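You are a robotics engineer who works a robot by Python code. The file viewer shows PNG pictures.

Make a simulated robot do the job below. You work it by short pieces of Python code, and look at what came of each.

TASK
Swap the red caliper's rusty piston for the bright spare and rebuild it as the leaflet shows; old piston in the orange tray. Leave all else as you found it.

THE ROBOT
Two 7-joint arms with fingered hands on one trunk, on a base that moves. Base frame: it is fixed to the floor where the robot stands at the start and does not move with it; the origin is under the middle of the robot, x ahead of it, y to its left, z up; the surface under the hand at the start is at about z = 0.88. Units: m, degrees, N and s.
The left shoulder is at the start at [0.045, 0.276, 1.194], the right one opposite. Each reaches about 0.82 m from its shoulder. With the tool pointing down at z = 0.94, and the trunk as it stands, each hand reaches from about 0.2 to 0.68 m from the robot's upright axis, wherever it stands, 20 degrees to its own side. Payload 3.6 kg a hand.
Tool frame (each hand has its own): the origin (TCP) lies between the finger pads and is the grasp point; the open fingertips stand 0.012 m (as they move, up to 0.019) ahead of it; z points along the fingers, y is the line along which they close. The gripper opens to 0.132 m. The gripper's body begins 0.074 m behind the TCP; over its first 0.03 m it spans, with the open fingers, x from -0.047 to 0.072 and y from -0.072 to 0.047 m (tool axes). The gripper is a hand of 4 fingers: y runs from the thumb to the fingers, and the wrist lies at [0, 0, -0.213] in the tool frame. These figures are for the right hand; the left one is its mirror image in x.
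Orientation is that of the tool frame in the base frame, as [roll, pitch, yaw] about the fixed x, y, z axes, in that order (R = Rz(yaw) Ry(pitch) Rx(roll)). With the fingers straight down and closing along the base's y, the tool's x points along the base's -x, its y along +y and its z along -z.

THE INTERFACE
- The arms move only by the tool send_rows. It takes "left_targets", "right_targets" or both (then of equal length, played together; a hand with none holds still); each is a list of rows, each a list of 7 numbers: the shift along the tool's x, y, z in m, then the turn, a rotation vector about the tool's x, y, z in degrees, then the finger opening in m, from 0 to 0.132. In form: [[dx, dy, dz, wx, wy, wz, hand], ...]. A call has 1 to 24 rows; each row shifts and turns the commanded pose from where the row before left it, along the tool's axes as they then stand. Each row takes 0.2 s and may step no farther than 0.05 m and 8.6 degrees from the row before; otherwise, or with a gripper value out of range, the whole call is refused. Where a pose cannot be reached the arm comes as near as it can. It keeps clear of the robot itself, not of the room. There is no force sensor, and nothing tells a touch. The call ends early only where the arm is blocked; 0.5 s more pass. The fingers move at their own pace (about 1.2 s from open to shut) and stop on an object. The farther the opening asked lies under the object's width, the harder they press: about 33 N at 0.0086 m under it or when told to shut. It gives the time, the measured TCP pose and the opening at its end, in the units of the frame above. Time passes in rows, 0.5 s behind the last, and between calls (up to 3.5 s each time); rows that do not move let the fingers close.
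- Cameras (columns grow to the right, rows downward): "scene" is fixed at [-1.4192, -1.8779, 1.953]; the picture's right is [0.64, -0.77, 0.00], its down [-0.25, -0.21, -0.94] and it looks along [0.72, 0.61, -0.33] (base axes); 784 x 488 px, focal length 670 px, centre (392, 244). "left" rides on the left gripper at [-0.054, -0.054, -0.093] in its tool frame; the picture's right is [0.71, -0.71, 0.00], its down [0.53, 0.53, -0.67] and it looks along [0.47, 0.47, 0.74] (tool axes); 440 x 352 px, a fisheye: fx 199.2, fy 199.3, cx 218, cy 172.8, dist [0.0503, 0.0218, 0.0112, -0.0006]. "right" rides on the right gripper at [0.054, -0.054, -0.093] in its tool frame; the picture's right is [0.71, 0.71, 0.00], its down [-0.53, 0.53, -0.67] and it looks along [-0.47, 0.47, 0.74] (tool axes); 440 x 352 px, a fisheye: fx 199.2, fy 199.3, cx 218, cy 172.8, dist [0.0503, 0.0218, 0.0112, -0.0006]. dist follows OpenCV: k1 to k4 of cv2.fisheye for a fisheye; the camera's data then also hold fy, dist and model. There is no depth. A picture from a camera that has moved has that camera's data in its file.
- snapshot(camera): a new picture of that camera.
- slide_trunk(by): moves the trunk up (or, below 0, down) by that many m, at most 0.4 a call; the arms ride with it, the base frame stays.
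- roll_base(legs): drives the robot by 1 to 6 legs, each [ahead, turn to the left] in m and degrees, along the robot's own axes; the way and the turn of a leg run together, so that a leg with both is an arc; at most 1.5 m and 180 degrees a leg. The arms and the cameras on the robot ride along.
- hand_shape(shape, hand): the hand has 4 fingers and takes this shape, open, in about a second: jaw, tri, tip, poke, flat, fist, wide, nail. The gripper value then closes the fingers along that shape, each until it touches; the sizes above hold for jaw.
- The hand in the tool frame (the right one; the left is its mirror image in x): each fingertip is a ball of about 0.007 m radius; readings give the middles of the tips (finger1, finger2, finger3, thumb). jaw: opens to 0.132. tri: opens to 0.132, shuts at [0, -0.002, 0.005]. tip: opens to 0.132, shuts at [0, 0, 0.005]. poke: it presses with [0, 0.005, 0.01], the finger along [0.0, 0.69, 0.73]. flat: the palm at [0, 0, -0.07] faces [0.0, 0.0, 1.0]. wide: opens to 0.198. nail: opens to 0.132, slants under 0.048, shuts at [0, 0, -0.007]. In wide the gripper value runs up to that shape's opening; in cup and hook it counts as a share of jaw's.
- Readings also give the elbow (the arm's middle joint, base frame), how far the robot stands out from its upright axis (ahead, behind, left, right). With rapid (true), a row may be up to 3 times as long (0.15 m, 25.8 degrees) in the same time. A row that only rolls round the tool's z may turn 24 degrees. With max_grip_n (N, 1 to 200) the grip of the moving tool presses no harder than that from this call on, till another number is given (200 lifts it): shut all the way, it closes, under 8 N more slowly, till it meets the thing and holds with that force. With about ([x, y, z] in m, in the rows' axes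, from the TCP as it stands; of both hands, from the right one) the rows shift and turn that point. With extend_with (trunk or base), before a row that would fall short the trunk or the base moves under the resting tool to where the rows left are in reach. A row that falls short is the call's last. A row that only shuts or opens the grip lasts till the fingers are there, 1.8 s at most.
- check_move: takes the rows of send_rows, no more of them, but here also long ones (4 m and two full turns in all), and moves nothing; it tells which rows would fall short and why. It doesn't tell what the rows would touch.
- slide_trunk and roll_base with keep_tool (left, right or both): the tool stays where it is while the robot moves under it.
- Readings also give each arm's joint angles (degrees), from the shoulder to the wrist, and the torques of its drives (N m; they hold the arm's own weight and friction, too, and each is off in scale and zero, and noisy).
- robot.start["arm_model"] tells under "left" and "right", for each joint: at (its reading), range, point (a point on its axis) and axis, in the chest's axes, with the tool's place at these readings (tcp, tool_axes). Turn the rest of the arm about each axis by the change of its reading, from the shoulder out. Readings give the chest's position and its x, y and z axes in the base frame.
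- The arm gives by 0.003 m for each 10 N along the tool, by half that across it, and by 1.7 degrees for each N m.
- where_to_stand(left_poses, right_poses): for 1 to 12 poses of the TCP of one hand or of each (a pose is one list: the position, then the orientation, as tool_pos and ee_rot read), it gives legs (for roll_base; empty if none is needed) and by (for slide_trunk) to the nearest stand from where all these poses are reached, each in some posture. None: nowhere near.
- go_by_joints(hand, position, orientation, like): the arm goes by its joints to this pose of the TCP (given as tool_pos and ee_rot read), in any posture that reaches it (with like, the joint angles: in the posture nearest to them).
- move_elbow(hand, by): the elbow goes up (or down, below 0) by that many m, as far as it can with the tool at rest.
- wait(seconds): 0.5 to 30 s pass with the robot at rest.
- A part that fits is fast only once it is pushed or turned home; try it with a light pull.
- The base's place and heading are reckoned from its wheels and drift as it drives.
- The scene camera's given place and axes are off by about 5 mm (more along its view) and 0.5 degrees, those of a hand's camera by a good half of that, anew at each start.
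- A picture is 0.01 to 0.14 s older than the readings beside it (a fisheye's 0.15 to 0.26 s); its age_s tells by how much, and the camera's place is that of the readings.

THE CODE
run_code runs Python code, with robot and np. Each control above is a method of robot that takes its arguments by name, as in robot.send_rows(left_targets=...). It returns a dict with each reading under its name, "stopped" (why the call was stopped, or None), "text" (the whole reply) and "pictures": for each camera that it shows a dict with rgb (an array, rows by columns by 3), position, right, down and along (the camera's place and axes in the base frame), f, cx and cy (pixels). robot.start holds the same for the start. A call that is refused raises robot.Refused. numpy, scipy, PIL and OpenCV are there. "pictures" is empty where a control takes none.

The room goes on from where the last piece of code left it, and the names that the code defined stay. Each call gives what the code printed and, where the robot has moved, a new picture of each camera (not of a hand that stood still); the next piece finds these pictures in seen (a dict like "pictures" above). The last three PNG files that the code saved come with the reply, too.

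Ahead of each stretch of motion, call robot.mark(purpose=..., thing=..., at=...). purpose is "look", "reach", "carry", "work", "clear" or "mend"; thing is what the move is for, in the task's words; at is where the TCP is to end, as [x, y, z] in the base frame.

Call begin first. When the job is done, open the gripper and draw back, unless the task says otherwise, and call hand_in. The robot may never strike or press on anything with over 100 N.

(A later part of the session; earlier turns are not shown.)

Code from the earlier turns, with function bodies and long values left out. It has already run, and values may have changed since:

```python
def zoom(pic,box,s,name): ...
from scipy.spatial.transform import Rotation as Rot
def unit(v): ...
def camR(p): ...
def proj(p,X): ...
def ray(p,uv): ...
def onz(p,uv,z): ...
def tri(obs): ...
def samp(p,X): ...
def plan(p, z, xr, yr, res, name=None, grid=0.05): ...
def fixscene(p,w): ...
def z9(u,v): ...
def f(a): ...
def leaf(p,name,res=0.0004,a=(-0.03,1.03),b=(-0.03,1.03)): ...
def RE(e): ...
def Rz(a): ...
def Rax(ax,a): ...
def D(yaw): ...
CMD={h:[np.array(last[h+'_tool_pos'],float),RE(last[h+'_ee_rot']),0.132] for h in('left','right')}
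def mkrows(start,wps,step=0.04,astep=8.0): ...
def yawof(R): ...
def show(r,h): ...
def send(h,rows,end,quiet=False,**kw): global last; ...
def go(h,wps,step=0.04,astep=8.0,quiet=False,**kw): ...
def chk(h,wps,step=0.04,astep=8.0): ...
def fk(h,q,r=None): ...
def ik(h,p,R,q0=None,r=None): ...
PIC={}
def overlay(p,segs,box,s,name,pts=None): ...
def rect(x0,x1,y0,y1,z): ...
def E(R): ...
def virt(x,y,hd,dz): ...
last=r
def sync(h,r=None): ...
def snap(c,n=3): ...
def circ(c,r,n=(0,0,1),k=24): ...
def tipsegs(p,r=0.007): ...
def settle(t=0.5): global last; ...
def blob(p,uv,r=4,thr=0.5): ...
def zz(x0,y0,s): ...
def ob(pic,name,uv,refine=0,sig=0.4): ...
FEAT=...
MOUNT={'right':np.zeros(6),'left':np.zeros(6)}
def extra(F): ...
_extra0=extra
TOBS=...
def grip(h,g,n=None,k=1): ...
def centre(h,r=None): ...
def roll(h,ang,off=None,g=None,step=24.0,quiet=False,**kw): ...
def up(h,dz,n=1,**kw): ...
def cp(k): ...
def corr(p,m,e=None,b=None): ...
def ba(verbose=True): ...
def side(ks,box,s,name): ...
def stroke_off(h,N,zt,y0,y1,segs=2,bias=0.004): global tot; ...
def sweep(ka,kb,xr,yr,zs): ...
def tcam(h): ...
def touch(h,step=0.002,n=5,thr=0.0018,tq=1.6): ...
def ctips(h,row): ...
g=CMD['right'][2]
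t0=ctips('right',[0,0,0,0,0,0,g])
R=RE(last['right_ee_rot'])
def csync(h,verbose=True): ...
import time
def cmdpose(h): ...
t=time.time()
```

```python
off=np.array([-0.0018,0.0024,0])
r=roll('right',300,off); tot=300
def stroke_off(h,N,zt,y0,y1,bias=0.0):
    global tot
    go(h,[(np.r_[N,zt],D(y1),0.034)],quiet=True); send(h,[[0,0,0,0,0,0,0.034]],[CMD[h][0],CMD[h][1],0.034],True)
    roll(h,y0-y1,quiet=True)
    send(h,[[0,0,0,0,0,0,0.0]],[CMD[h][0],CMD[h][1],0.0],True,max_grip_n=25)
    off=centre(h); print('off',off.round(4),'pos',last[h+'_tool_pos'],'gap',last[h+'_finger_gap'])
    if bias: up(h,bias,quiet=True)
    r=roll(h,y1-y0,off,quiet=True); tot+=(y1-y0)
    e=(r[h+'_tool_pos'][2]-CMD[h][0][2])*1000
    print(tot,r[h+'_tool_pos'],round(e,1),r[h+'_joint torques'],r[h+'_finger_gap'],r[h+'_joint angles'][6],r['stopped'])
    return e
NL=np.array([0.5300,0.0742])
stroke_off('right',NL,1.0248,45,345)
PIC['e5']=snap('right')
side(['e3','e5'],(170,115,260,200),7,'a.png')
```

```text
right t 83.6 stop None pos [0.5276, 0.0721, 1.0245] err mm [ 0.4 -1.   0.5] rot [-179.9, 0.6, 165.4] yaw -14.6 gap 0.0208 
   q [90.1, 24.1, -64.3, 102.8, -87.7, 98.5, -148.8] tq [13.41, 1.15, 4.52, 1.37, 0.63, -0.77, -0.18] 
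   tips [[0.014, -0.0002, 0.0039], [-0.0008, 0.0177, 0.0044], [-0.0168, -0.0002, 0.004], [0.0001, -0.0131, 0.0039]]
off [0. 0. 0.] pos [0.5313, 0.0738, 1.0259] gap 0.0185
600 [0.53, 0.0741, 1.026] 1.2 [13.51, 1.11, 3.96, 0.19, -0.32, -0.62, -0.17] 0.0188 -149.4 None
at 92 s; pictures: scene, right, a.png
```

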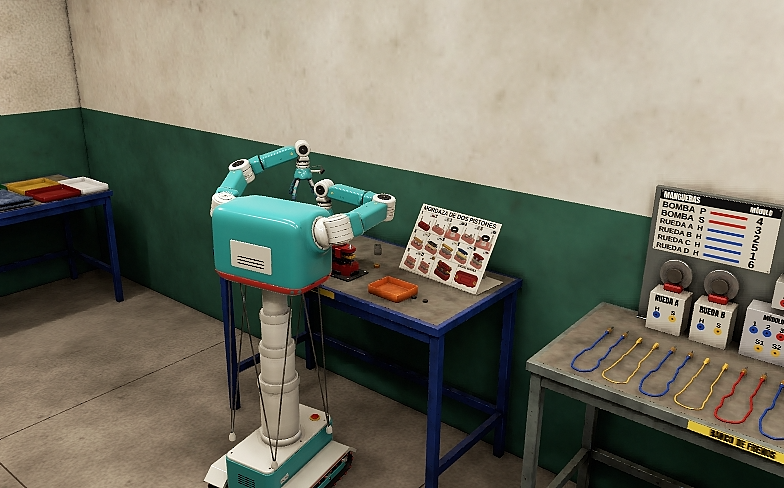

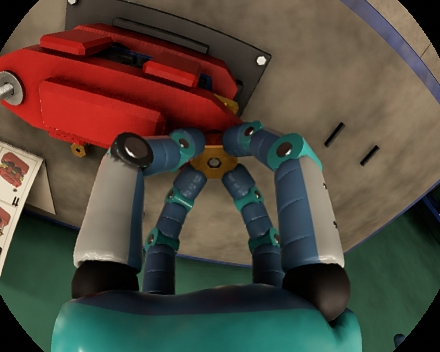

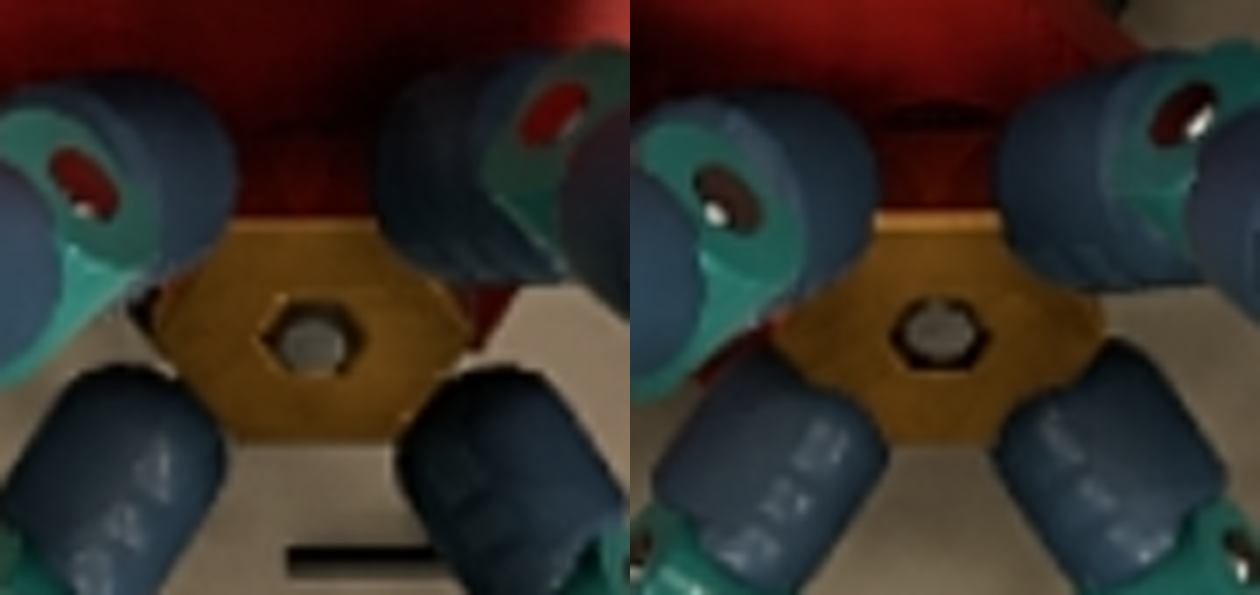

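```python
stroke_off('right',NL,1.0252,45,345)
stroke_off('right',NL,1.0260,45,345)
e=stroke_off('right',NL,1.0268,45,345,bias=0.0035)
PIC['e6']=snap('right')
side(['e5','e6'],(170,115,260,200),7,'a.png')
```

```text
off [-0.0001  0.0002  0.    ] pos [0.5298, 0.0748, 1.0261] gap 0.0204
900 [0.5296, 0.0743, 1.0263] 1.1 [14.35, 1.6, 4.71, 0.34, 0.3, -0.39, -0.12] 0.0212 -149.1 None
off [-0.0003 -0.      0.    ] pos [0.5304, 0.0736, 1.0258] gap 0.022
1200 [0.5298, 0.0736, 1.0259] -0.1 [13.28, 1.08, 4.7, 0.68, 0.19, -0.44, -0.13] 0.0212 -149.1 None
off [-0.0006 -0.0005  0.    ] pos [0.5293, 0.075, 1.0266] gap 0.0224
1500 [0.5302, 0.0744, 1.0311] 0.8 [14.83, 1.75, 4.55, -0.32, -0.43, -0.5, -0.12] 0.0224 -149.5 None
at 119 s; pictures: scene, right, a.png
```

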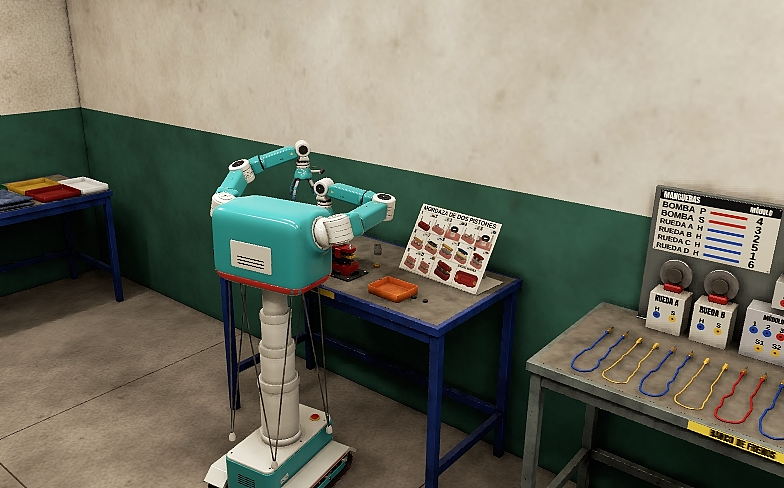

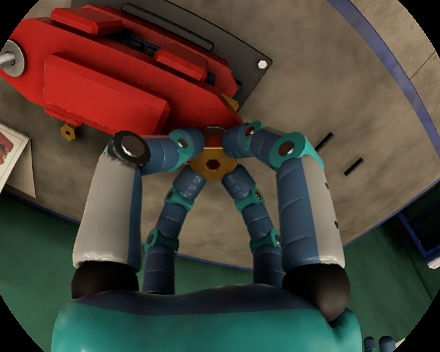

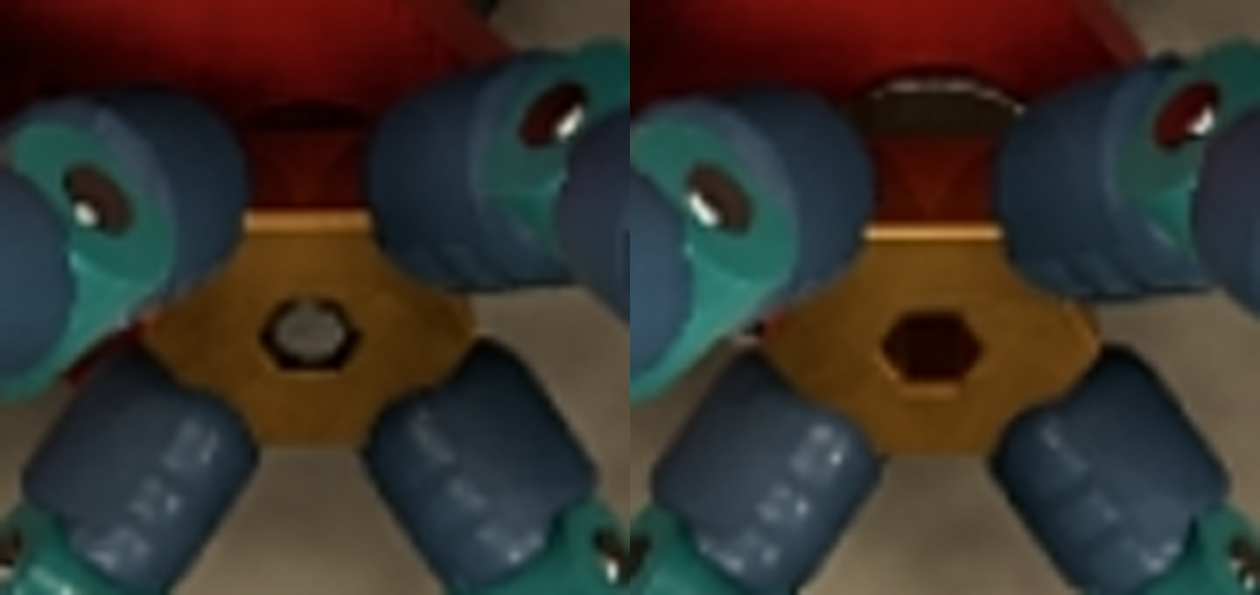

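```python
def chaikin(P_,n=3):
    P_=np.array(P_,float)
    for i in range(n):
        Q=[P_[0]]
        for j in range(len(P_)-1):
            a,b=P_[j],P_[j+1]
            if j>0: Q.append(0.75*a+0.25*b)
            if j<len(P_)-2: Q.append(0.25*a+0.75*b)
        Q.append(P_[-1]); P_=np.array(Q)
    return P_
def arc(h,pts,dyaw=0.0,g=None,v=0.04,start=None,Rend=None,gfrac=(0,0.5)):
    """smooth path through rounded corners; turn about the vertical by dyaw spread over it; returns waypoints"""
    p,R,g0=start or CMD[h]; g=g0 if g is None else g
    C=chaikin([p]+[np.array(x,float) for x in pts]); s=np.r_[0,np.cumsum(np.linalg.norm(np.diff(C,axis=0),axis=1))]
    Rf=Rz(dyaw)@R; rv=np.zeros(3) if Rend is None else Rot.from_matrix(Rf.T@Rend).as_rotvec()
    n=max(2,int(np.ceil(s[-1]*1.3/v)),int(np.ceil((abs(dyaw)+np.degrees(np.linalg.norm(rv)))/8.3)))
    out=[]
    for i in range(1,n+1):
        u=i/n; e=0.5*u+0.5*(3*u*u-2*u**3)
        out.append((np.array([np.interp(e*s[-1],s,C[:,k]) for k in range(3)]),Rz(dyaw*u)@R@Rot.from_rotvec(rv*u).as_matrix(),g0+(g-g0)*np.clip((u-gfrac[0])/(gfrac[1]-gfrac[0]),0,1)))
    return out
def fly(h,pre,pts,dyaw=0.0,post=(),g=None,v=0.04,Rend=None,check=False,gfrac=(0,0.5),**kw):
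    st=mkrows(CMD[h],pre)[1] if pre else CMD[h]
    w=list(pre)+arc(h,pts,dyaw,g,v,st,Rend,gfrac)+list(post)
    rows,end=mkrows(CMD[h],w,0.049,8.55)
    if check:
        r2=rows if len(rows)<=24 else mkrows(CMD[h],w[1::2]+[w[-1]],0.2,60)[0]
        print(len(rows),robot.check_move(**{h+'_targets':r2})['text']); return
    return send(h,rows,end,**kw)
robot.mark(purpose='carry',thing='left nut',at=[0.68,-0.025,0.894])
c0=CMD['right'][0]
r=fly('right',[(c0+[0,0,0.008],None,None),(c0+[0,0,0.022],None,None)],[[0.55,0.07,1.085],[0.68,-0.025,1.06],[0.68,-0.025,0.905]],-130,
      post=[([0.68,-0.025,0.897],None,None),([0.68,-0.025,0.8935],None,None)],Rend=D(215))
PIC['e7']=snap('right'); side(['e6','e7'],(170,115,260,200),7,'a.png')
```

```text
right t 123.5 stop None pos [0.6797, -0.0255, 0.8941] err mm [-0.3 -0.5  0.6] rot [179.9, 0.0, 35.1] yaw -144.9 gap 0.0225 
   q [76.4, 36.2, -74.7, 86.4, -97.5, 83.6, -50.0] tq [15.17, 2.73, 4.26, 1.3, 0.14, 0.01, -0.11] 
   tips [[0.0162, 0.0007, 0.004], [-0.0004, 0.0162, 0.0035], [-0.0161, 0.0004, 0.0052], [0.0004, -0.0159, 0.0043]]
at 123 s; pictures: scene, right, a.png
```

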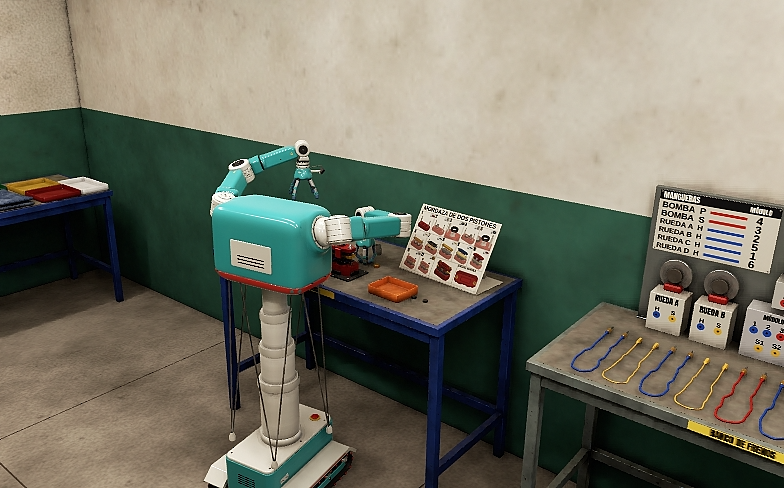

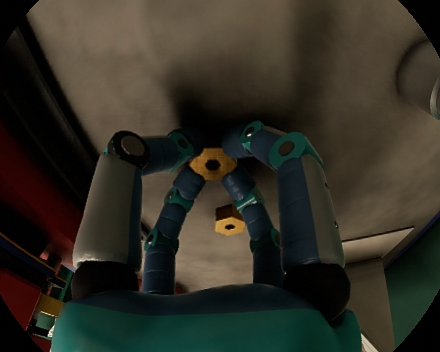

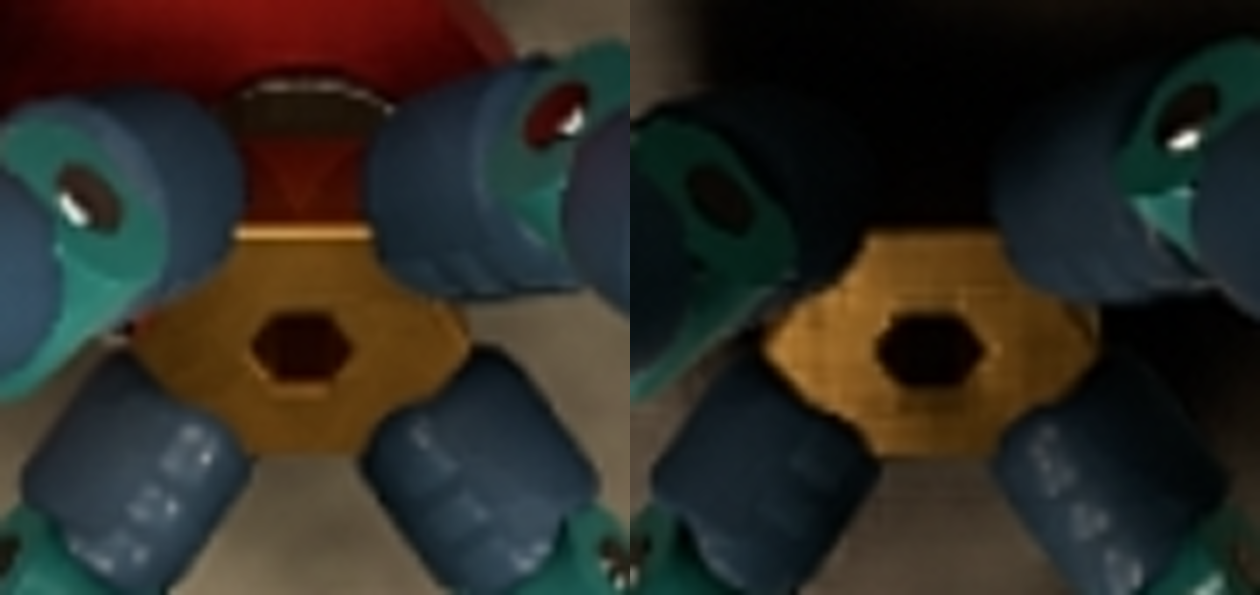

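```python
robot.mark(purpose='clear',thing='left nut',at=[0.68,-0.025,0.93])
r=send('right',[[0,0,-0.001,0,0,0,0.036],[0,0,0,0,0,0,0.036],[0,0,0,0,0,0,0.036]],[CMD['right'][0]+[0,0,0.001],CMD['right'][1],0.036])
NUT2=dict(p=np.array(last['right_tool_pos']),yaw=215)
r=go('right',[(CMD['right'][0]+[0,0,0.035],None,None,2)],quiet=True)
PIC['e8']=snap('right')
robot.mark(purpose='reach',thing='left washer',at=[0.53,0.074,1.01])
r=fly('right',[],[[0.67,-0.015,1.07],[0.53,0.074,1.085],[0.53,0.074,1.065]],-125,Rend=D(90))
def shape(h,s):
    global last
    last=robot.hand_shape(shape=s,hand=h); CMD[h][2]=0.132; show(last,h)
shape('right','nail')
PIC['f0']=snap('right'); zoom(PIC['e8'],(140,60,290,230),5,'a.png')
```

```text
right t 124.6 stop None pos [0.6805, -0.0248, 0.8943] err mm [ 0.5  0.2 -0.2] rot [179.9, 0.0, 35.2] yaw -144.8 gap 0.037 
   q [76.5, 36.1, -74.7, 86.2, -97.4, 83.6, -50.0] tq [15.5, 2.73, 4.35, 1.02, 0.0, -0.04, -0.06] 
   tips [[0.0246, 0.0001, 0.0051], [-0.0006, 0.0236, 0.0053], [-0.0243, 0.0004, 0.0056], [-0.0005, -0.0251, 0.0052]]
right t 129.1 stop None pos [0.5295, 0.0735, 1.0658] err mm [-0.5 -0.5  0.8] rot [-179.9, -0.3, -90.1] yaw 89.9 gap 0.0365 
   q [99.7, 27.6, -69.1, 100.8, -78.3, 93.2, 104.8] tq [13.89, 3.06, 4.23, -0.15, -0.04, -0.06, -0.06] 
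   tips [[0.0246, 0.0001, 0.0051], [-0.0006, 0.0236, 0.0053], [-0.0247, 0.0001, 0.0049], [-0.0005, -0.0251, 0.0052]]
right t 130.0 stop None pos [0.5296, 0.073, 1.0655] err mm [-0.4 -1.   0.5] rot [-179.9, -0.3, -89.8] yaw 90.2 gap 0.124 
   q [99.6, 27.7, -69.1, 100.9, -78.3, 93.2, 104.6] tq [13.84, 2.79, 4.46, -0.76, -0.06, 0.03, -0.03] 
   tips [[0.0903, 0.0002, -0.0048], [-0.0003, 0.0707, 0.0062], [-0.0933, 0.0002, -0.006], [0.0009, -0.0716, 0.0059]]
at 130 s; pictures: scene, right, a.png
```

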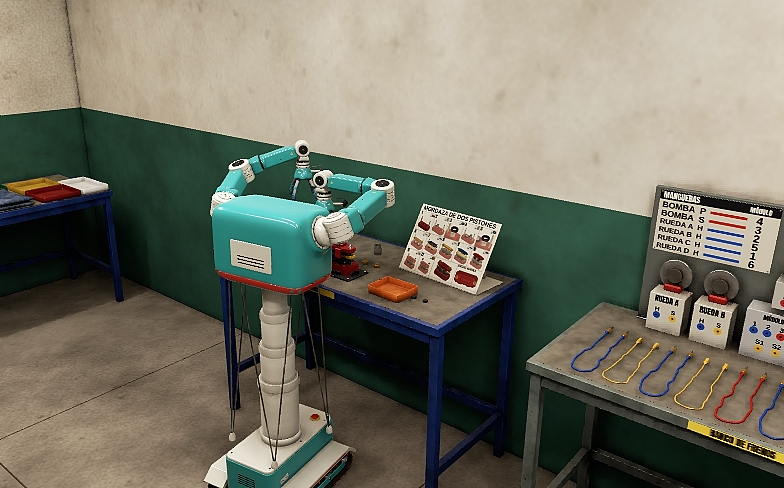

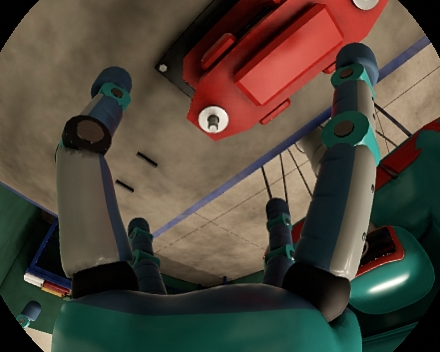

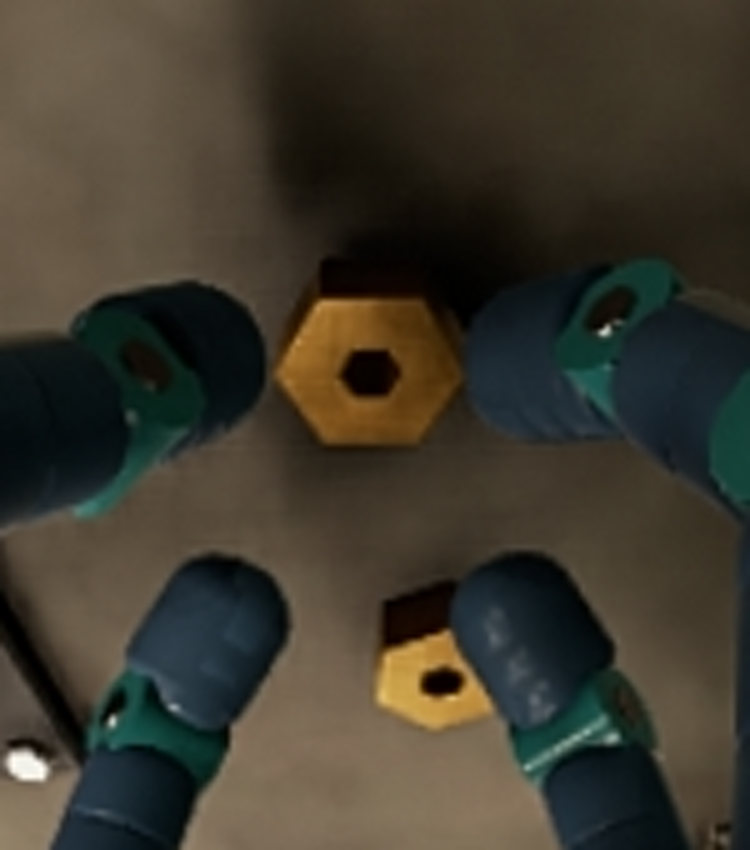

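```python
r=go('right',[([0.5303,0.0742,1.058],None,0.036),([0.5303,0.0742,1.045],None,0.036,3),(None,None,None,6)])
r=settle(0.8); show(r,'right')
PIC['f1']=p=snap('right')
overlay(p:=corr(p,MOUNT['right']),tipsegs(p),(120,50,320,250),5,'a.png');
```

```text
right t 132.6 stop None pos [0.5305, 0.0744, 1.046] err mm [0.2 0.2 1. ] rot [-179.9, -0.3, -89.8] yaw 90.2 gap 0.0368 
   q [97.9, 27.0, -70.8, 101.3, -80.4, 91.6, 104.7] tq [13.94, 3.05, 4.62, -0.36, -0.04, 0.04, -0.07] 
   tips [[0.0942, -0.0002, -0.0081], [0.0, 0.0243, -0.0072], [-0.092, 0.0, -0.0059], [0.0003, -0.0249, -0.0068]]
right t 133.4 stop None pos [0.5306, 0.0744, 1.046] err mm [0.3 0.2 1. ] rot [-179.9, -0.3, -89.8] yaw 90.2 gap 0.036 
   q [97.9, 27.0, -70.8, 101.3, -80.4, 91.6, 104.7] tq [13.63, 2.82, 4.26, 0.0, 0.03, 0.01, -0.03] 
   tips [[0.0942, -0.0002, -0.0081], [0.0, 0.0243, -0.0072], [-0.092, 0.0, -0.0059], [0.0003, -0.0249, -0.0068]]
at 133 s; pictures: scene, right, a.png
```

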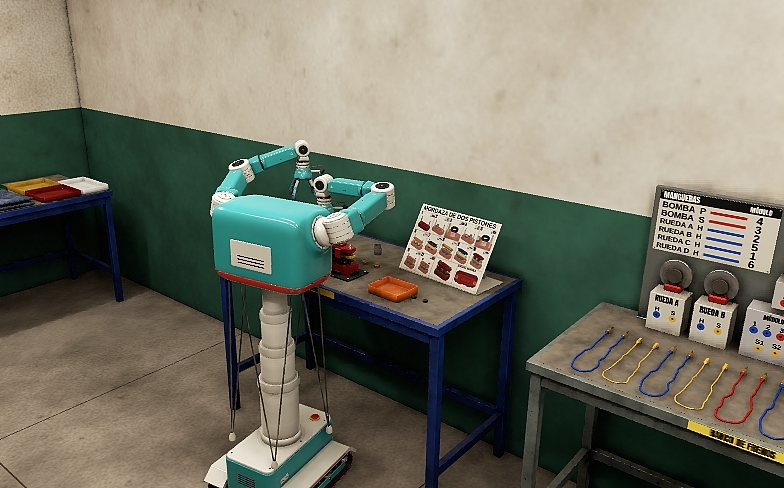

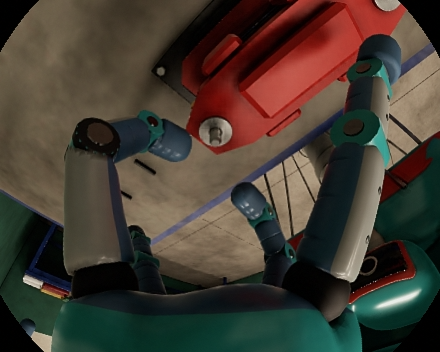

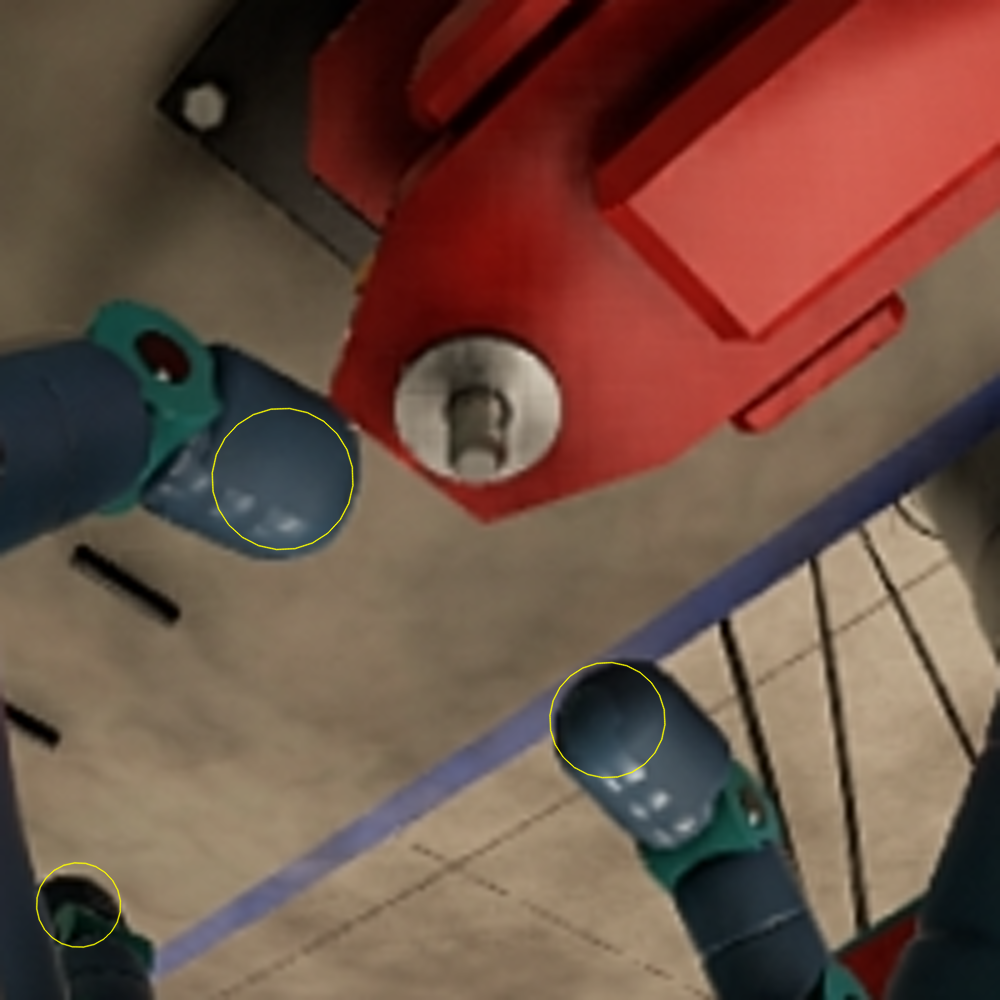

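```python
z=zz(120,50,5)
ob('f1','bBL',z(203,107),4); ob('f1','sL',z(474,458),0,0.5)
FEAT['wL']=np.array([0.53,0.074,1.01]); ob('f1','wL',z(478,410),0,0.5)
FEAT['bossLB']=np.array([0.543,0.036,1.0215]); FEAT['bossLF']=np.array([0.518,0.036,1.0215])
ob('f1','bossLB',z(626,204),0,0.6); ob('f1','bossLF',z(757,334),0,0.6)
z2=zz(120,40,5); ob('e2','bossLB',z2(367,229),0,0.6); ob('e2','bossLF',z2(582,227),0,0.6)
FEAT['brLF']=np.array([0.516,0.092,1.008]); FEAT['brLB']=np.array([0.544,0.092,1.008])
ob('f1','brLF',z(487,522),0,0.6); ob('f1','brLB',z(331,389),0,0.6); ob('e2','brLF',z2(583,528),0,0.8)
ob('d6','wR',zz(140,60,6)(458,347),0,0.5)
_ex=_extra0
def extra(F):
    e=_ex(F)
    e+=list((F['wL']-F['sL'])[:2]/0.0004)+list((F['wR']-F['sR'])[:2]/0.0004)+[(F['wL'][2]-F['wR'][2])/0.0002,(F['sL'][2]-F['sR'][2])/0.0002,(F['brLF'][2]-F['brLB'][2])/0.0002]
    e+=[(F['bossLB'][2]-F[k][2])/0.0002 for k in('bossLF','bossF','bossB')]
    e+=[(F['brLF'][0]+F['brLB'][0]-2*F['sL'][0])/0.0005,(F['brLF'][1]-F['brLB'][1])/0.0005]
    return e
TOBS+=[('right',np.array([0.0,-0.0249,-0.007]),z(283,480),(1.0,1.0)),('right',np.array([0.0,0.0246,-0.007]),z(613,719),(1.0,1.0))]
ba()
plan(cp('f1'),FEAT['wL'][2],(0.49,0.57),(0.02,0.11),0.0001,'a.png',0.01);
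```

```text
right [ 2.3 -0.1  6.9] [ 0.   -0.26 -0.23] sd [0.3 0.4 0.7] [0.11 0.12 0.12]
left [ 1.   1.8 -0.7] [ 0.07 -0.06 -0.08] sd [1.6 1.4 1.4] [0.18 0.19 0.2 ]
base [ 0.001  -0.0005  0.004   0.0001] cost 37.5 n 71
bBL [0.59   0.1061 0.8929] [0.6 0.7 1.1]
bBR [ 0.591  -0.1043  0.8927] [0.4 0.4 1.1]
bFL [0.4801 0.1058 0.8927] [0.6 0.7 1.1]
bFR [ 0.4812 -0.1045  0.8928] [0.4 0.4 1.1]
bossB [ 0.5428 -0.0353  1.0202] [0.4 0.4 0.8]
bossF [ 0.519  -0.0354  1.0202] [0.4 0.4 0.8]
bossLB [0.5423 0.037  1.0202] [0.4 0.5 0.8]
bossLF [0.5181 0.0363 1.0203] [0.5 0.5 0.8]
brLB [0.5467 0.0868 1.0069] [0.6 0.9 1.4]
brLF [0.5142 0.0871 1.0069] [0.6 0.9 1.4]
nL [0.5302 0.0734 1.0221] [0.4 0.6 0.8]
nR [ 0.5309 -0.0725  1.0221] [0.3 0.5 0.8]
sL [0.5305 0.0733 1.0228] [0.4 0.5 0.7]
sR [ 0.5311 -0.0722  1.0229] [0.3 0.3 0.7]
spare [0.809  0.013  0.9281] [5.8 3.8 4.7]
wL [0.5303 0.0733 1.0093] [0.5 0.6 1.1]
wR [ 0.5313 -0.0722  1.0093] [0.4 0.5 1.1]
big res []
at 133 s; pictures: a.png
```

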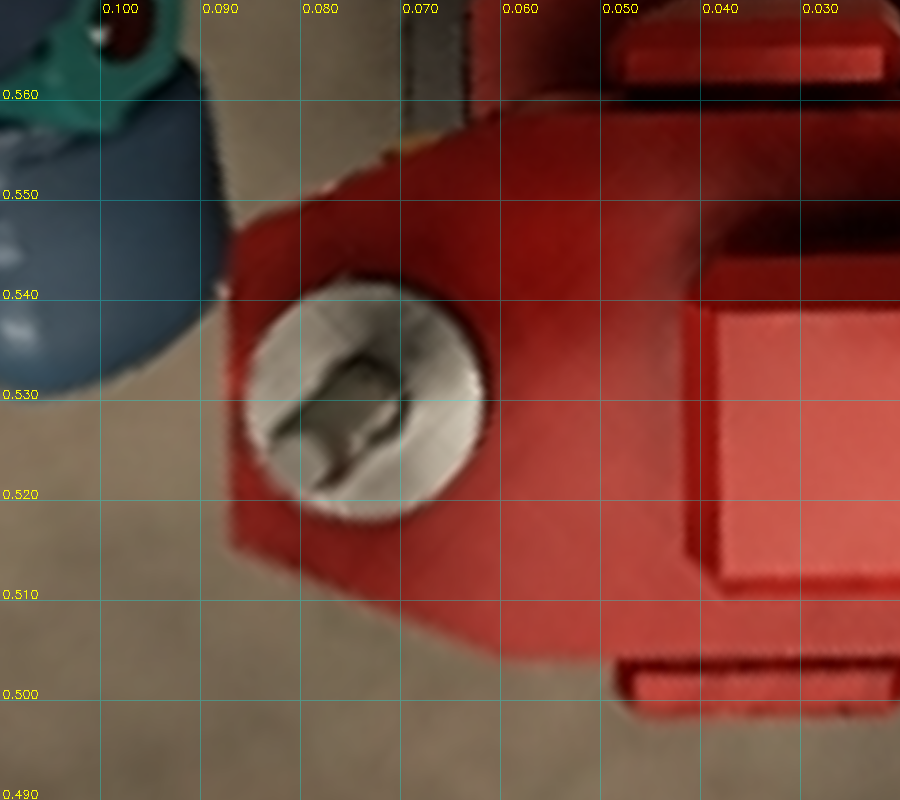

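```python
r=go('right',[([0.5301,0.0733,1.024],D(117),0.036),([0.5301,0.0733,1.011],None,None,2),([0.5301,0.0733,1.0075],None,None,2)])
PIC['f2']=p=snap('right'); zoom(p,(150,100,290,230),7,'a.png')
```

```text
right t 135.4 stop None pos [0.5305, 0.0738, 1.0075] err mm [0.4 0.5 0. ] rot [179.7, -0.2, -63.2] yaw 116.8 gap 0.036 
   q [93.7, 25.9, -72.7, 102.5, -85.0, 89.8, 78.9] tq [13.13, 1.79, 4.32, 0.23, -0.08, -0.02, -0.01] 
   tips [[0.0942, -0.0002, -0.0081], [0.0, 0.0243, -0.0072], [-0.0898, -0.0001, -0.0041], [0.0003, -0.0249, -0.0068]]
at 135 s; pictures: scene, right, a.png
```

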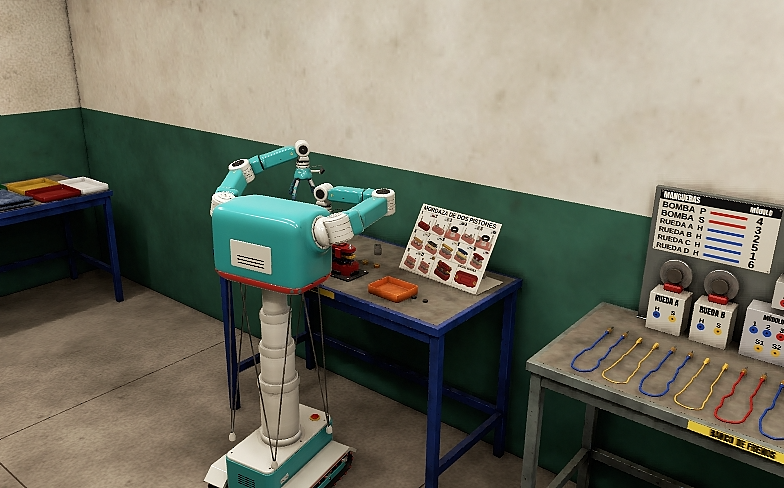

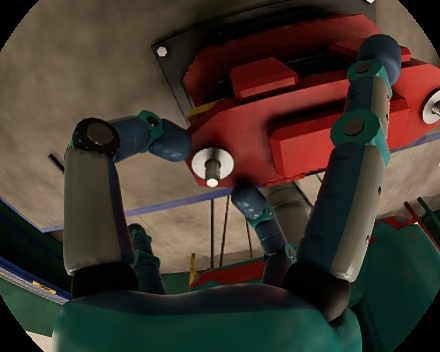

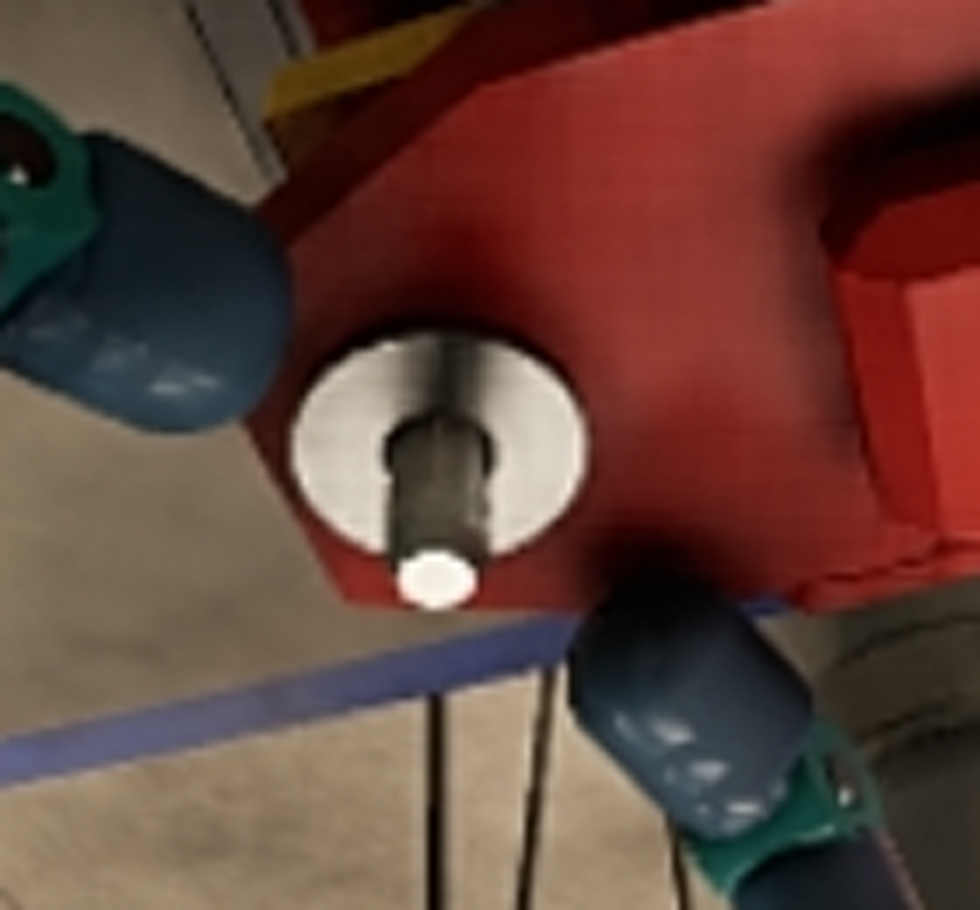

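```python
z=zz(150,100,7); tc=tcam('right')
print([onz(tc,z(440,447),q).round(4) for q in(-0.003,-0.002,-0.001)],[onz(tc,z(436,580),q).round(4) for q in(-0.016,-0.015)])
t=touch('right',0.0015,2,thr=0.0012,tq=1.2); print(last['right_fingertips'])
```

```text
[array([ 0.0017, -0.002 , -0.003 ]), array([ 0.0011, -0.0015, -0.002 ]), array([ 0.0005, -0.0009, -0.001 ])] [array([ 0.0003, -0.0009, -0.016 ]), array([-0.0004, -0.0002, -0.015 ])]
cmd 1.0060 [0.5301, 0.0742, 1.0072] de 1.2 dtq [ 0.7  0.8 -0.4 -0.1 -0.  -0.   0. ]
[[0.0942, -0.0002, -0.0081], [0.0, 0.0243, -0.0072], [-0.0898, -0.0001, -0.0041], [0.0003, -0.0249, -0.0068]]
at 136 s; pictures: scene
```

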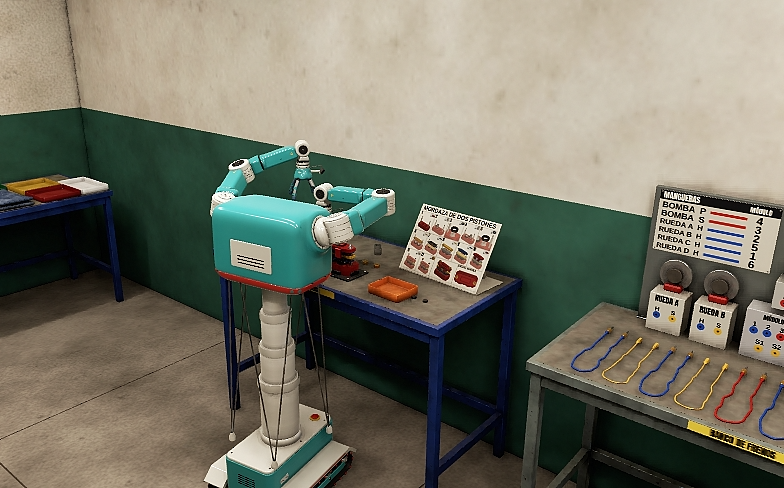

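```python
def stud(p): return blob(p,(212,182),7,0.6)
PIC['f3']=snap('right'); print(stud(PIC['f2']),stud(PIC['f3']))
r=go('right',[(CMD['right'][0]+[0,0,-0.0015],None,None),(None,None,None)])
PIC['f4']=snap('right'); print(stud(PIC['f4']))
side(['f3','f4'],(160,120,270,215),6,'a.png')
```

```text
(np.float64(211.88), np.float64(182.25)) (np.float64(211.82), np.float64(183.49))
right t 136.3 stop None pos [0.5305, 0.0734, 1.0049] err mm [0.4 0.1 0.4] rot [179.7, -0.2, -63.2] yaw 116.8 gap 0.036 
   q [93.4, 25.8, -72.9, 102.6, -85.3, 89.6, 78.9] tq [13.91, 2.63, 4.1, -0.22, -0.14, -0.04, -0.1] 
   tips [[0.0942, -0.0002, -0.0081], [0.0, 0.0243, -0.0072], [-0.0898, -0.0001, -0.0041], [0.0003, -0.0249, -0.0068]]
(np.float64(212.02), np.float64(184.25))
at 136 s; pictures: scene, a.png
```

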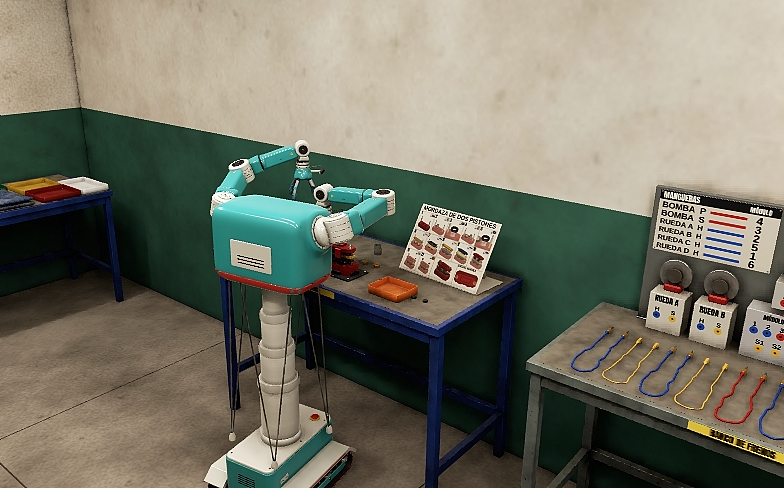

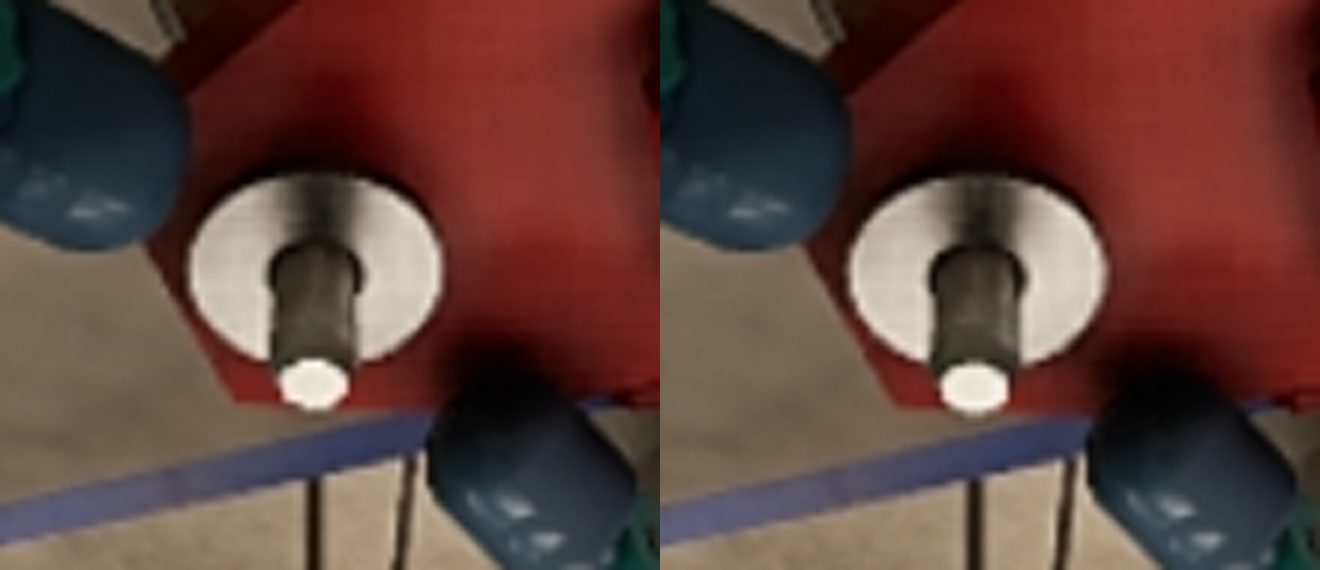

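```python
robot.mark(purpose='carry',thing='left washer',at=[0.53,0.074,1.05])
r=grip('right',0.0,5)
PIC['f5']=snap('right')
side(['f4','f5'],(160,120,270,215),6,'a.png')
```

```text
right t 137.8 stop None pos [0.5291, 0.0724, 1.0064] err mm [-1.  -0.9  1.9] rot [179.9, -0.3, -62.7] yaw 117.3 gap 0.0189 
   q [93.5, 25.8, -72.8, 102.6, -85.3, 89.7, 78.5] tq [13.5, 2.25, 4.45, -0.01, 0.19, -0.03, -0.01] 
   tips [[0.0871, 0.0002, -0.002], [-0.0009, 0.0148, -0.0065], [-0.0895, 0.0004, -0.0032], [0.0001, -0.0174, -0.0071]]
at 138 s; pictures: scene, right, a.png
```

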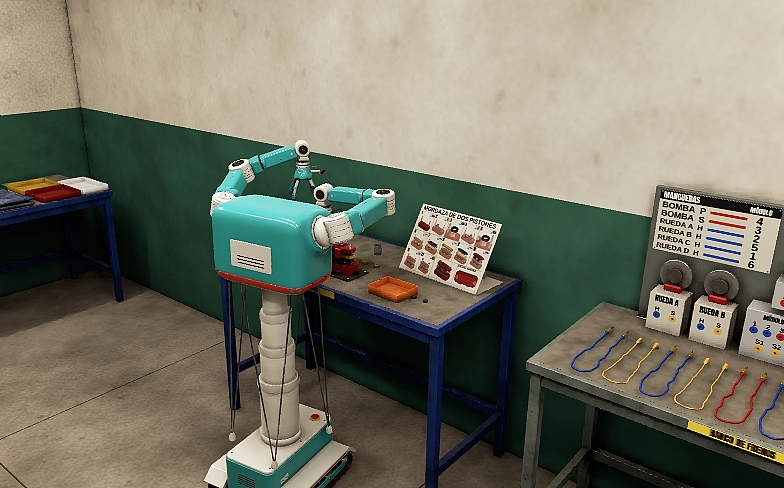

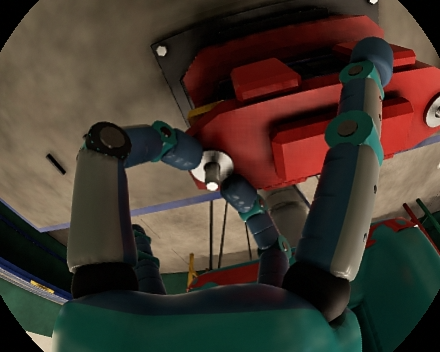

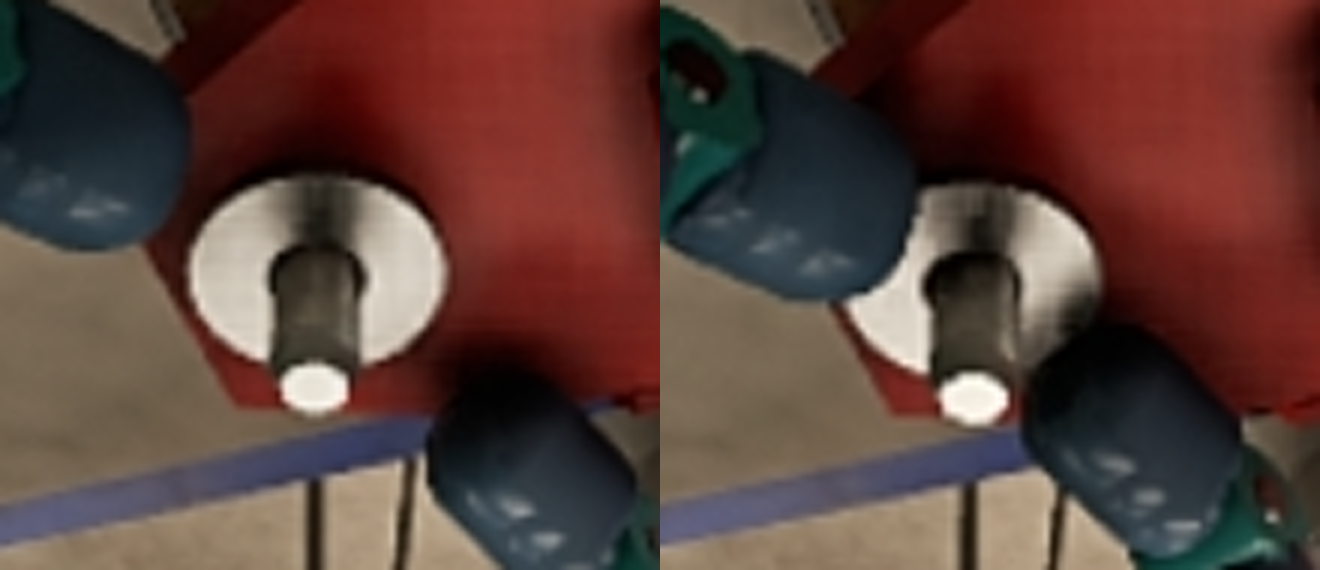

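```python
r=go('right',[(CMD['right'][0]+[0,0,0.009],None,None,2),(None,None,None)])
PIC['f6']=snap('right')
side(['f5','f6'],(160,120,270,215),6,'a.png')
```

```text
right t 138.9 stop None pos [0.5304, 0.0736, 1.0151] err mm [0.3 0.3 1.6] rot [179.8, -0.3, -62.8] yaw 117.2 gap 0.0182 
   q [94.2, 26.0, -72.1, 102.3, -84.3, 90.4, 78.2] tq [14.32, 2.59, 4.54, 0.02, -0.06, -0.11, -0.09] 
   tips [[0.0819, 0.0002, 0.0006], [-0.0009, 0.0148, -0.0065], [-0.0811, -0.0002, 0.0008], [0.0001, -0.0174, -0.0071]]
at 139 s; pictures: scene, right, a.png
```

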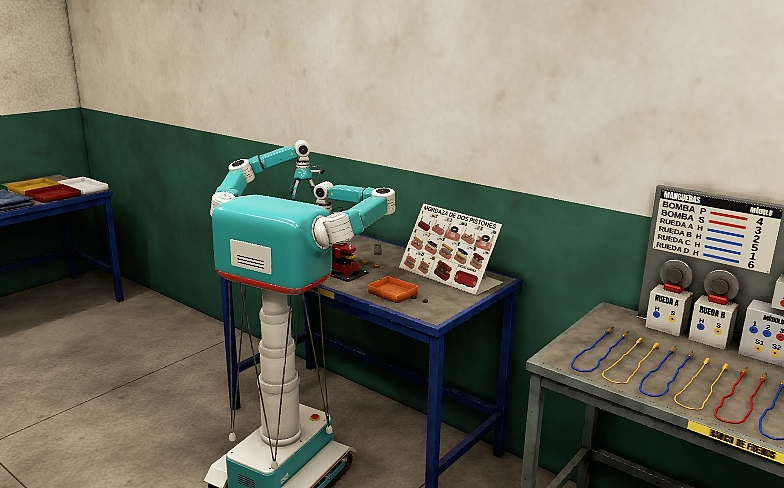

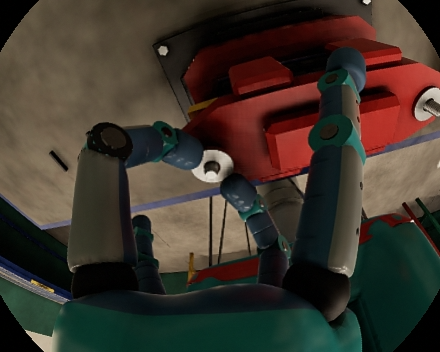

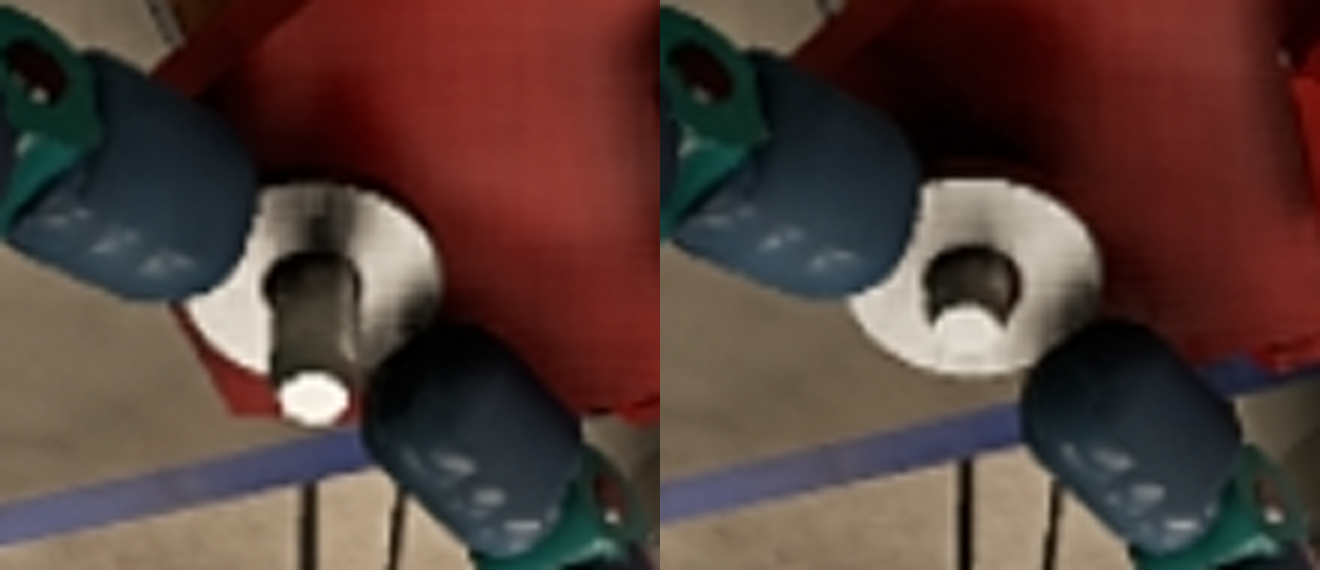

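```python
r=go('right',[(CMD['right'][0]+[0,0,0.016],None,None,2),(CMD['right'][0]+[0,0,0.04],None,None,2),(None,None,None)])
PIC['f7']=snap('right')
side(['f6','f7'],(160,120,270,215),6,'a.png')
zoom(PIC['r0'],(30,0,110,60),12,'b.png')
print(onz(cp('r0'),(59.5,14.5),0.89),onz(cp('r0'),(86,36),0.89))
```

```text
right t 140.2 stop None pos [0.5294, 0.0725, 1.0538] err mm [-0.7 -0.8  0.3] rot [179.8, -0.2, -62.8] yaw 117.2 gap 0.0182 
   q [97.7, 27.1, -68.9, 101.3, -80.1, 93.3, 77.8] tq [14.35, 2.71, 4.28, -0.34, 0.04, 0.07, 0.02] 
   tips [[0.0819, 0.0002, 0.0006], [-0.0009, 0.0148, -0.0065], [-0.0789, 0.0002, 0.0018], [-0.0004, -0.0167, -0.006]]
[ 0.52289481 -0.47178235  0.89      ] [ 0.52461955 -0.42147218  0.89      ]
at 140 s; pictures: scene, right, a.png, b.png
```

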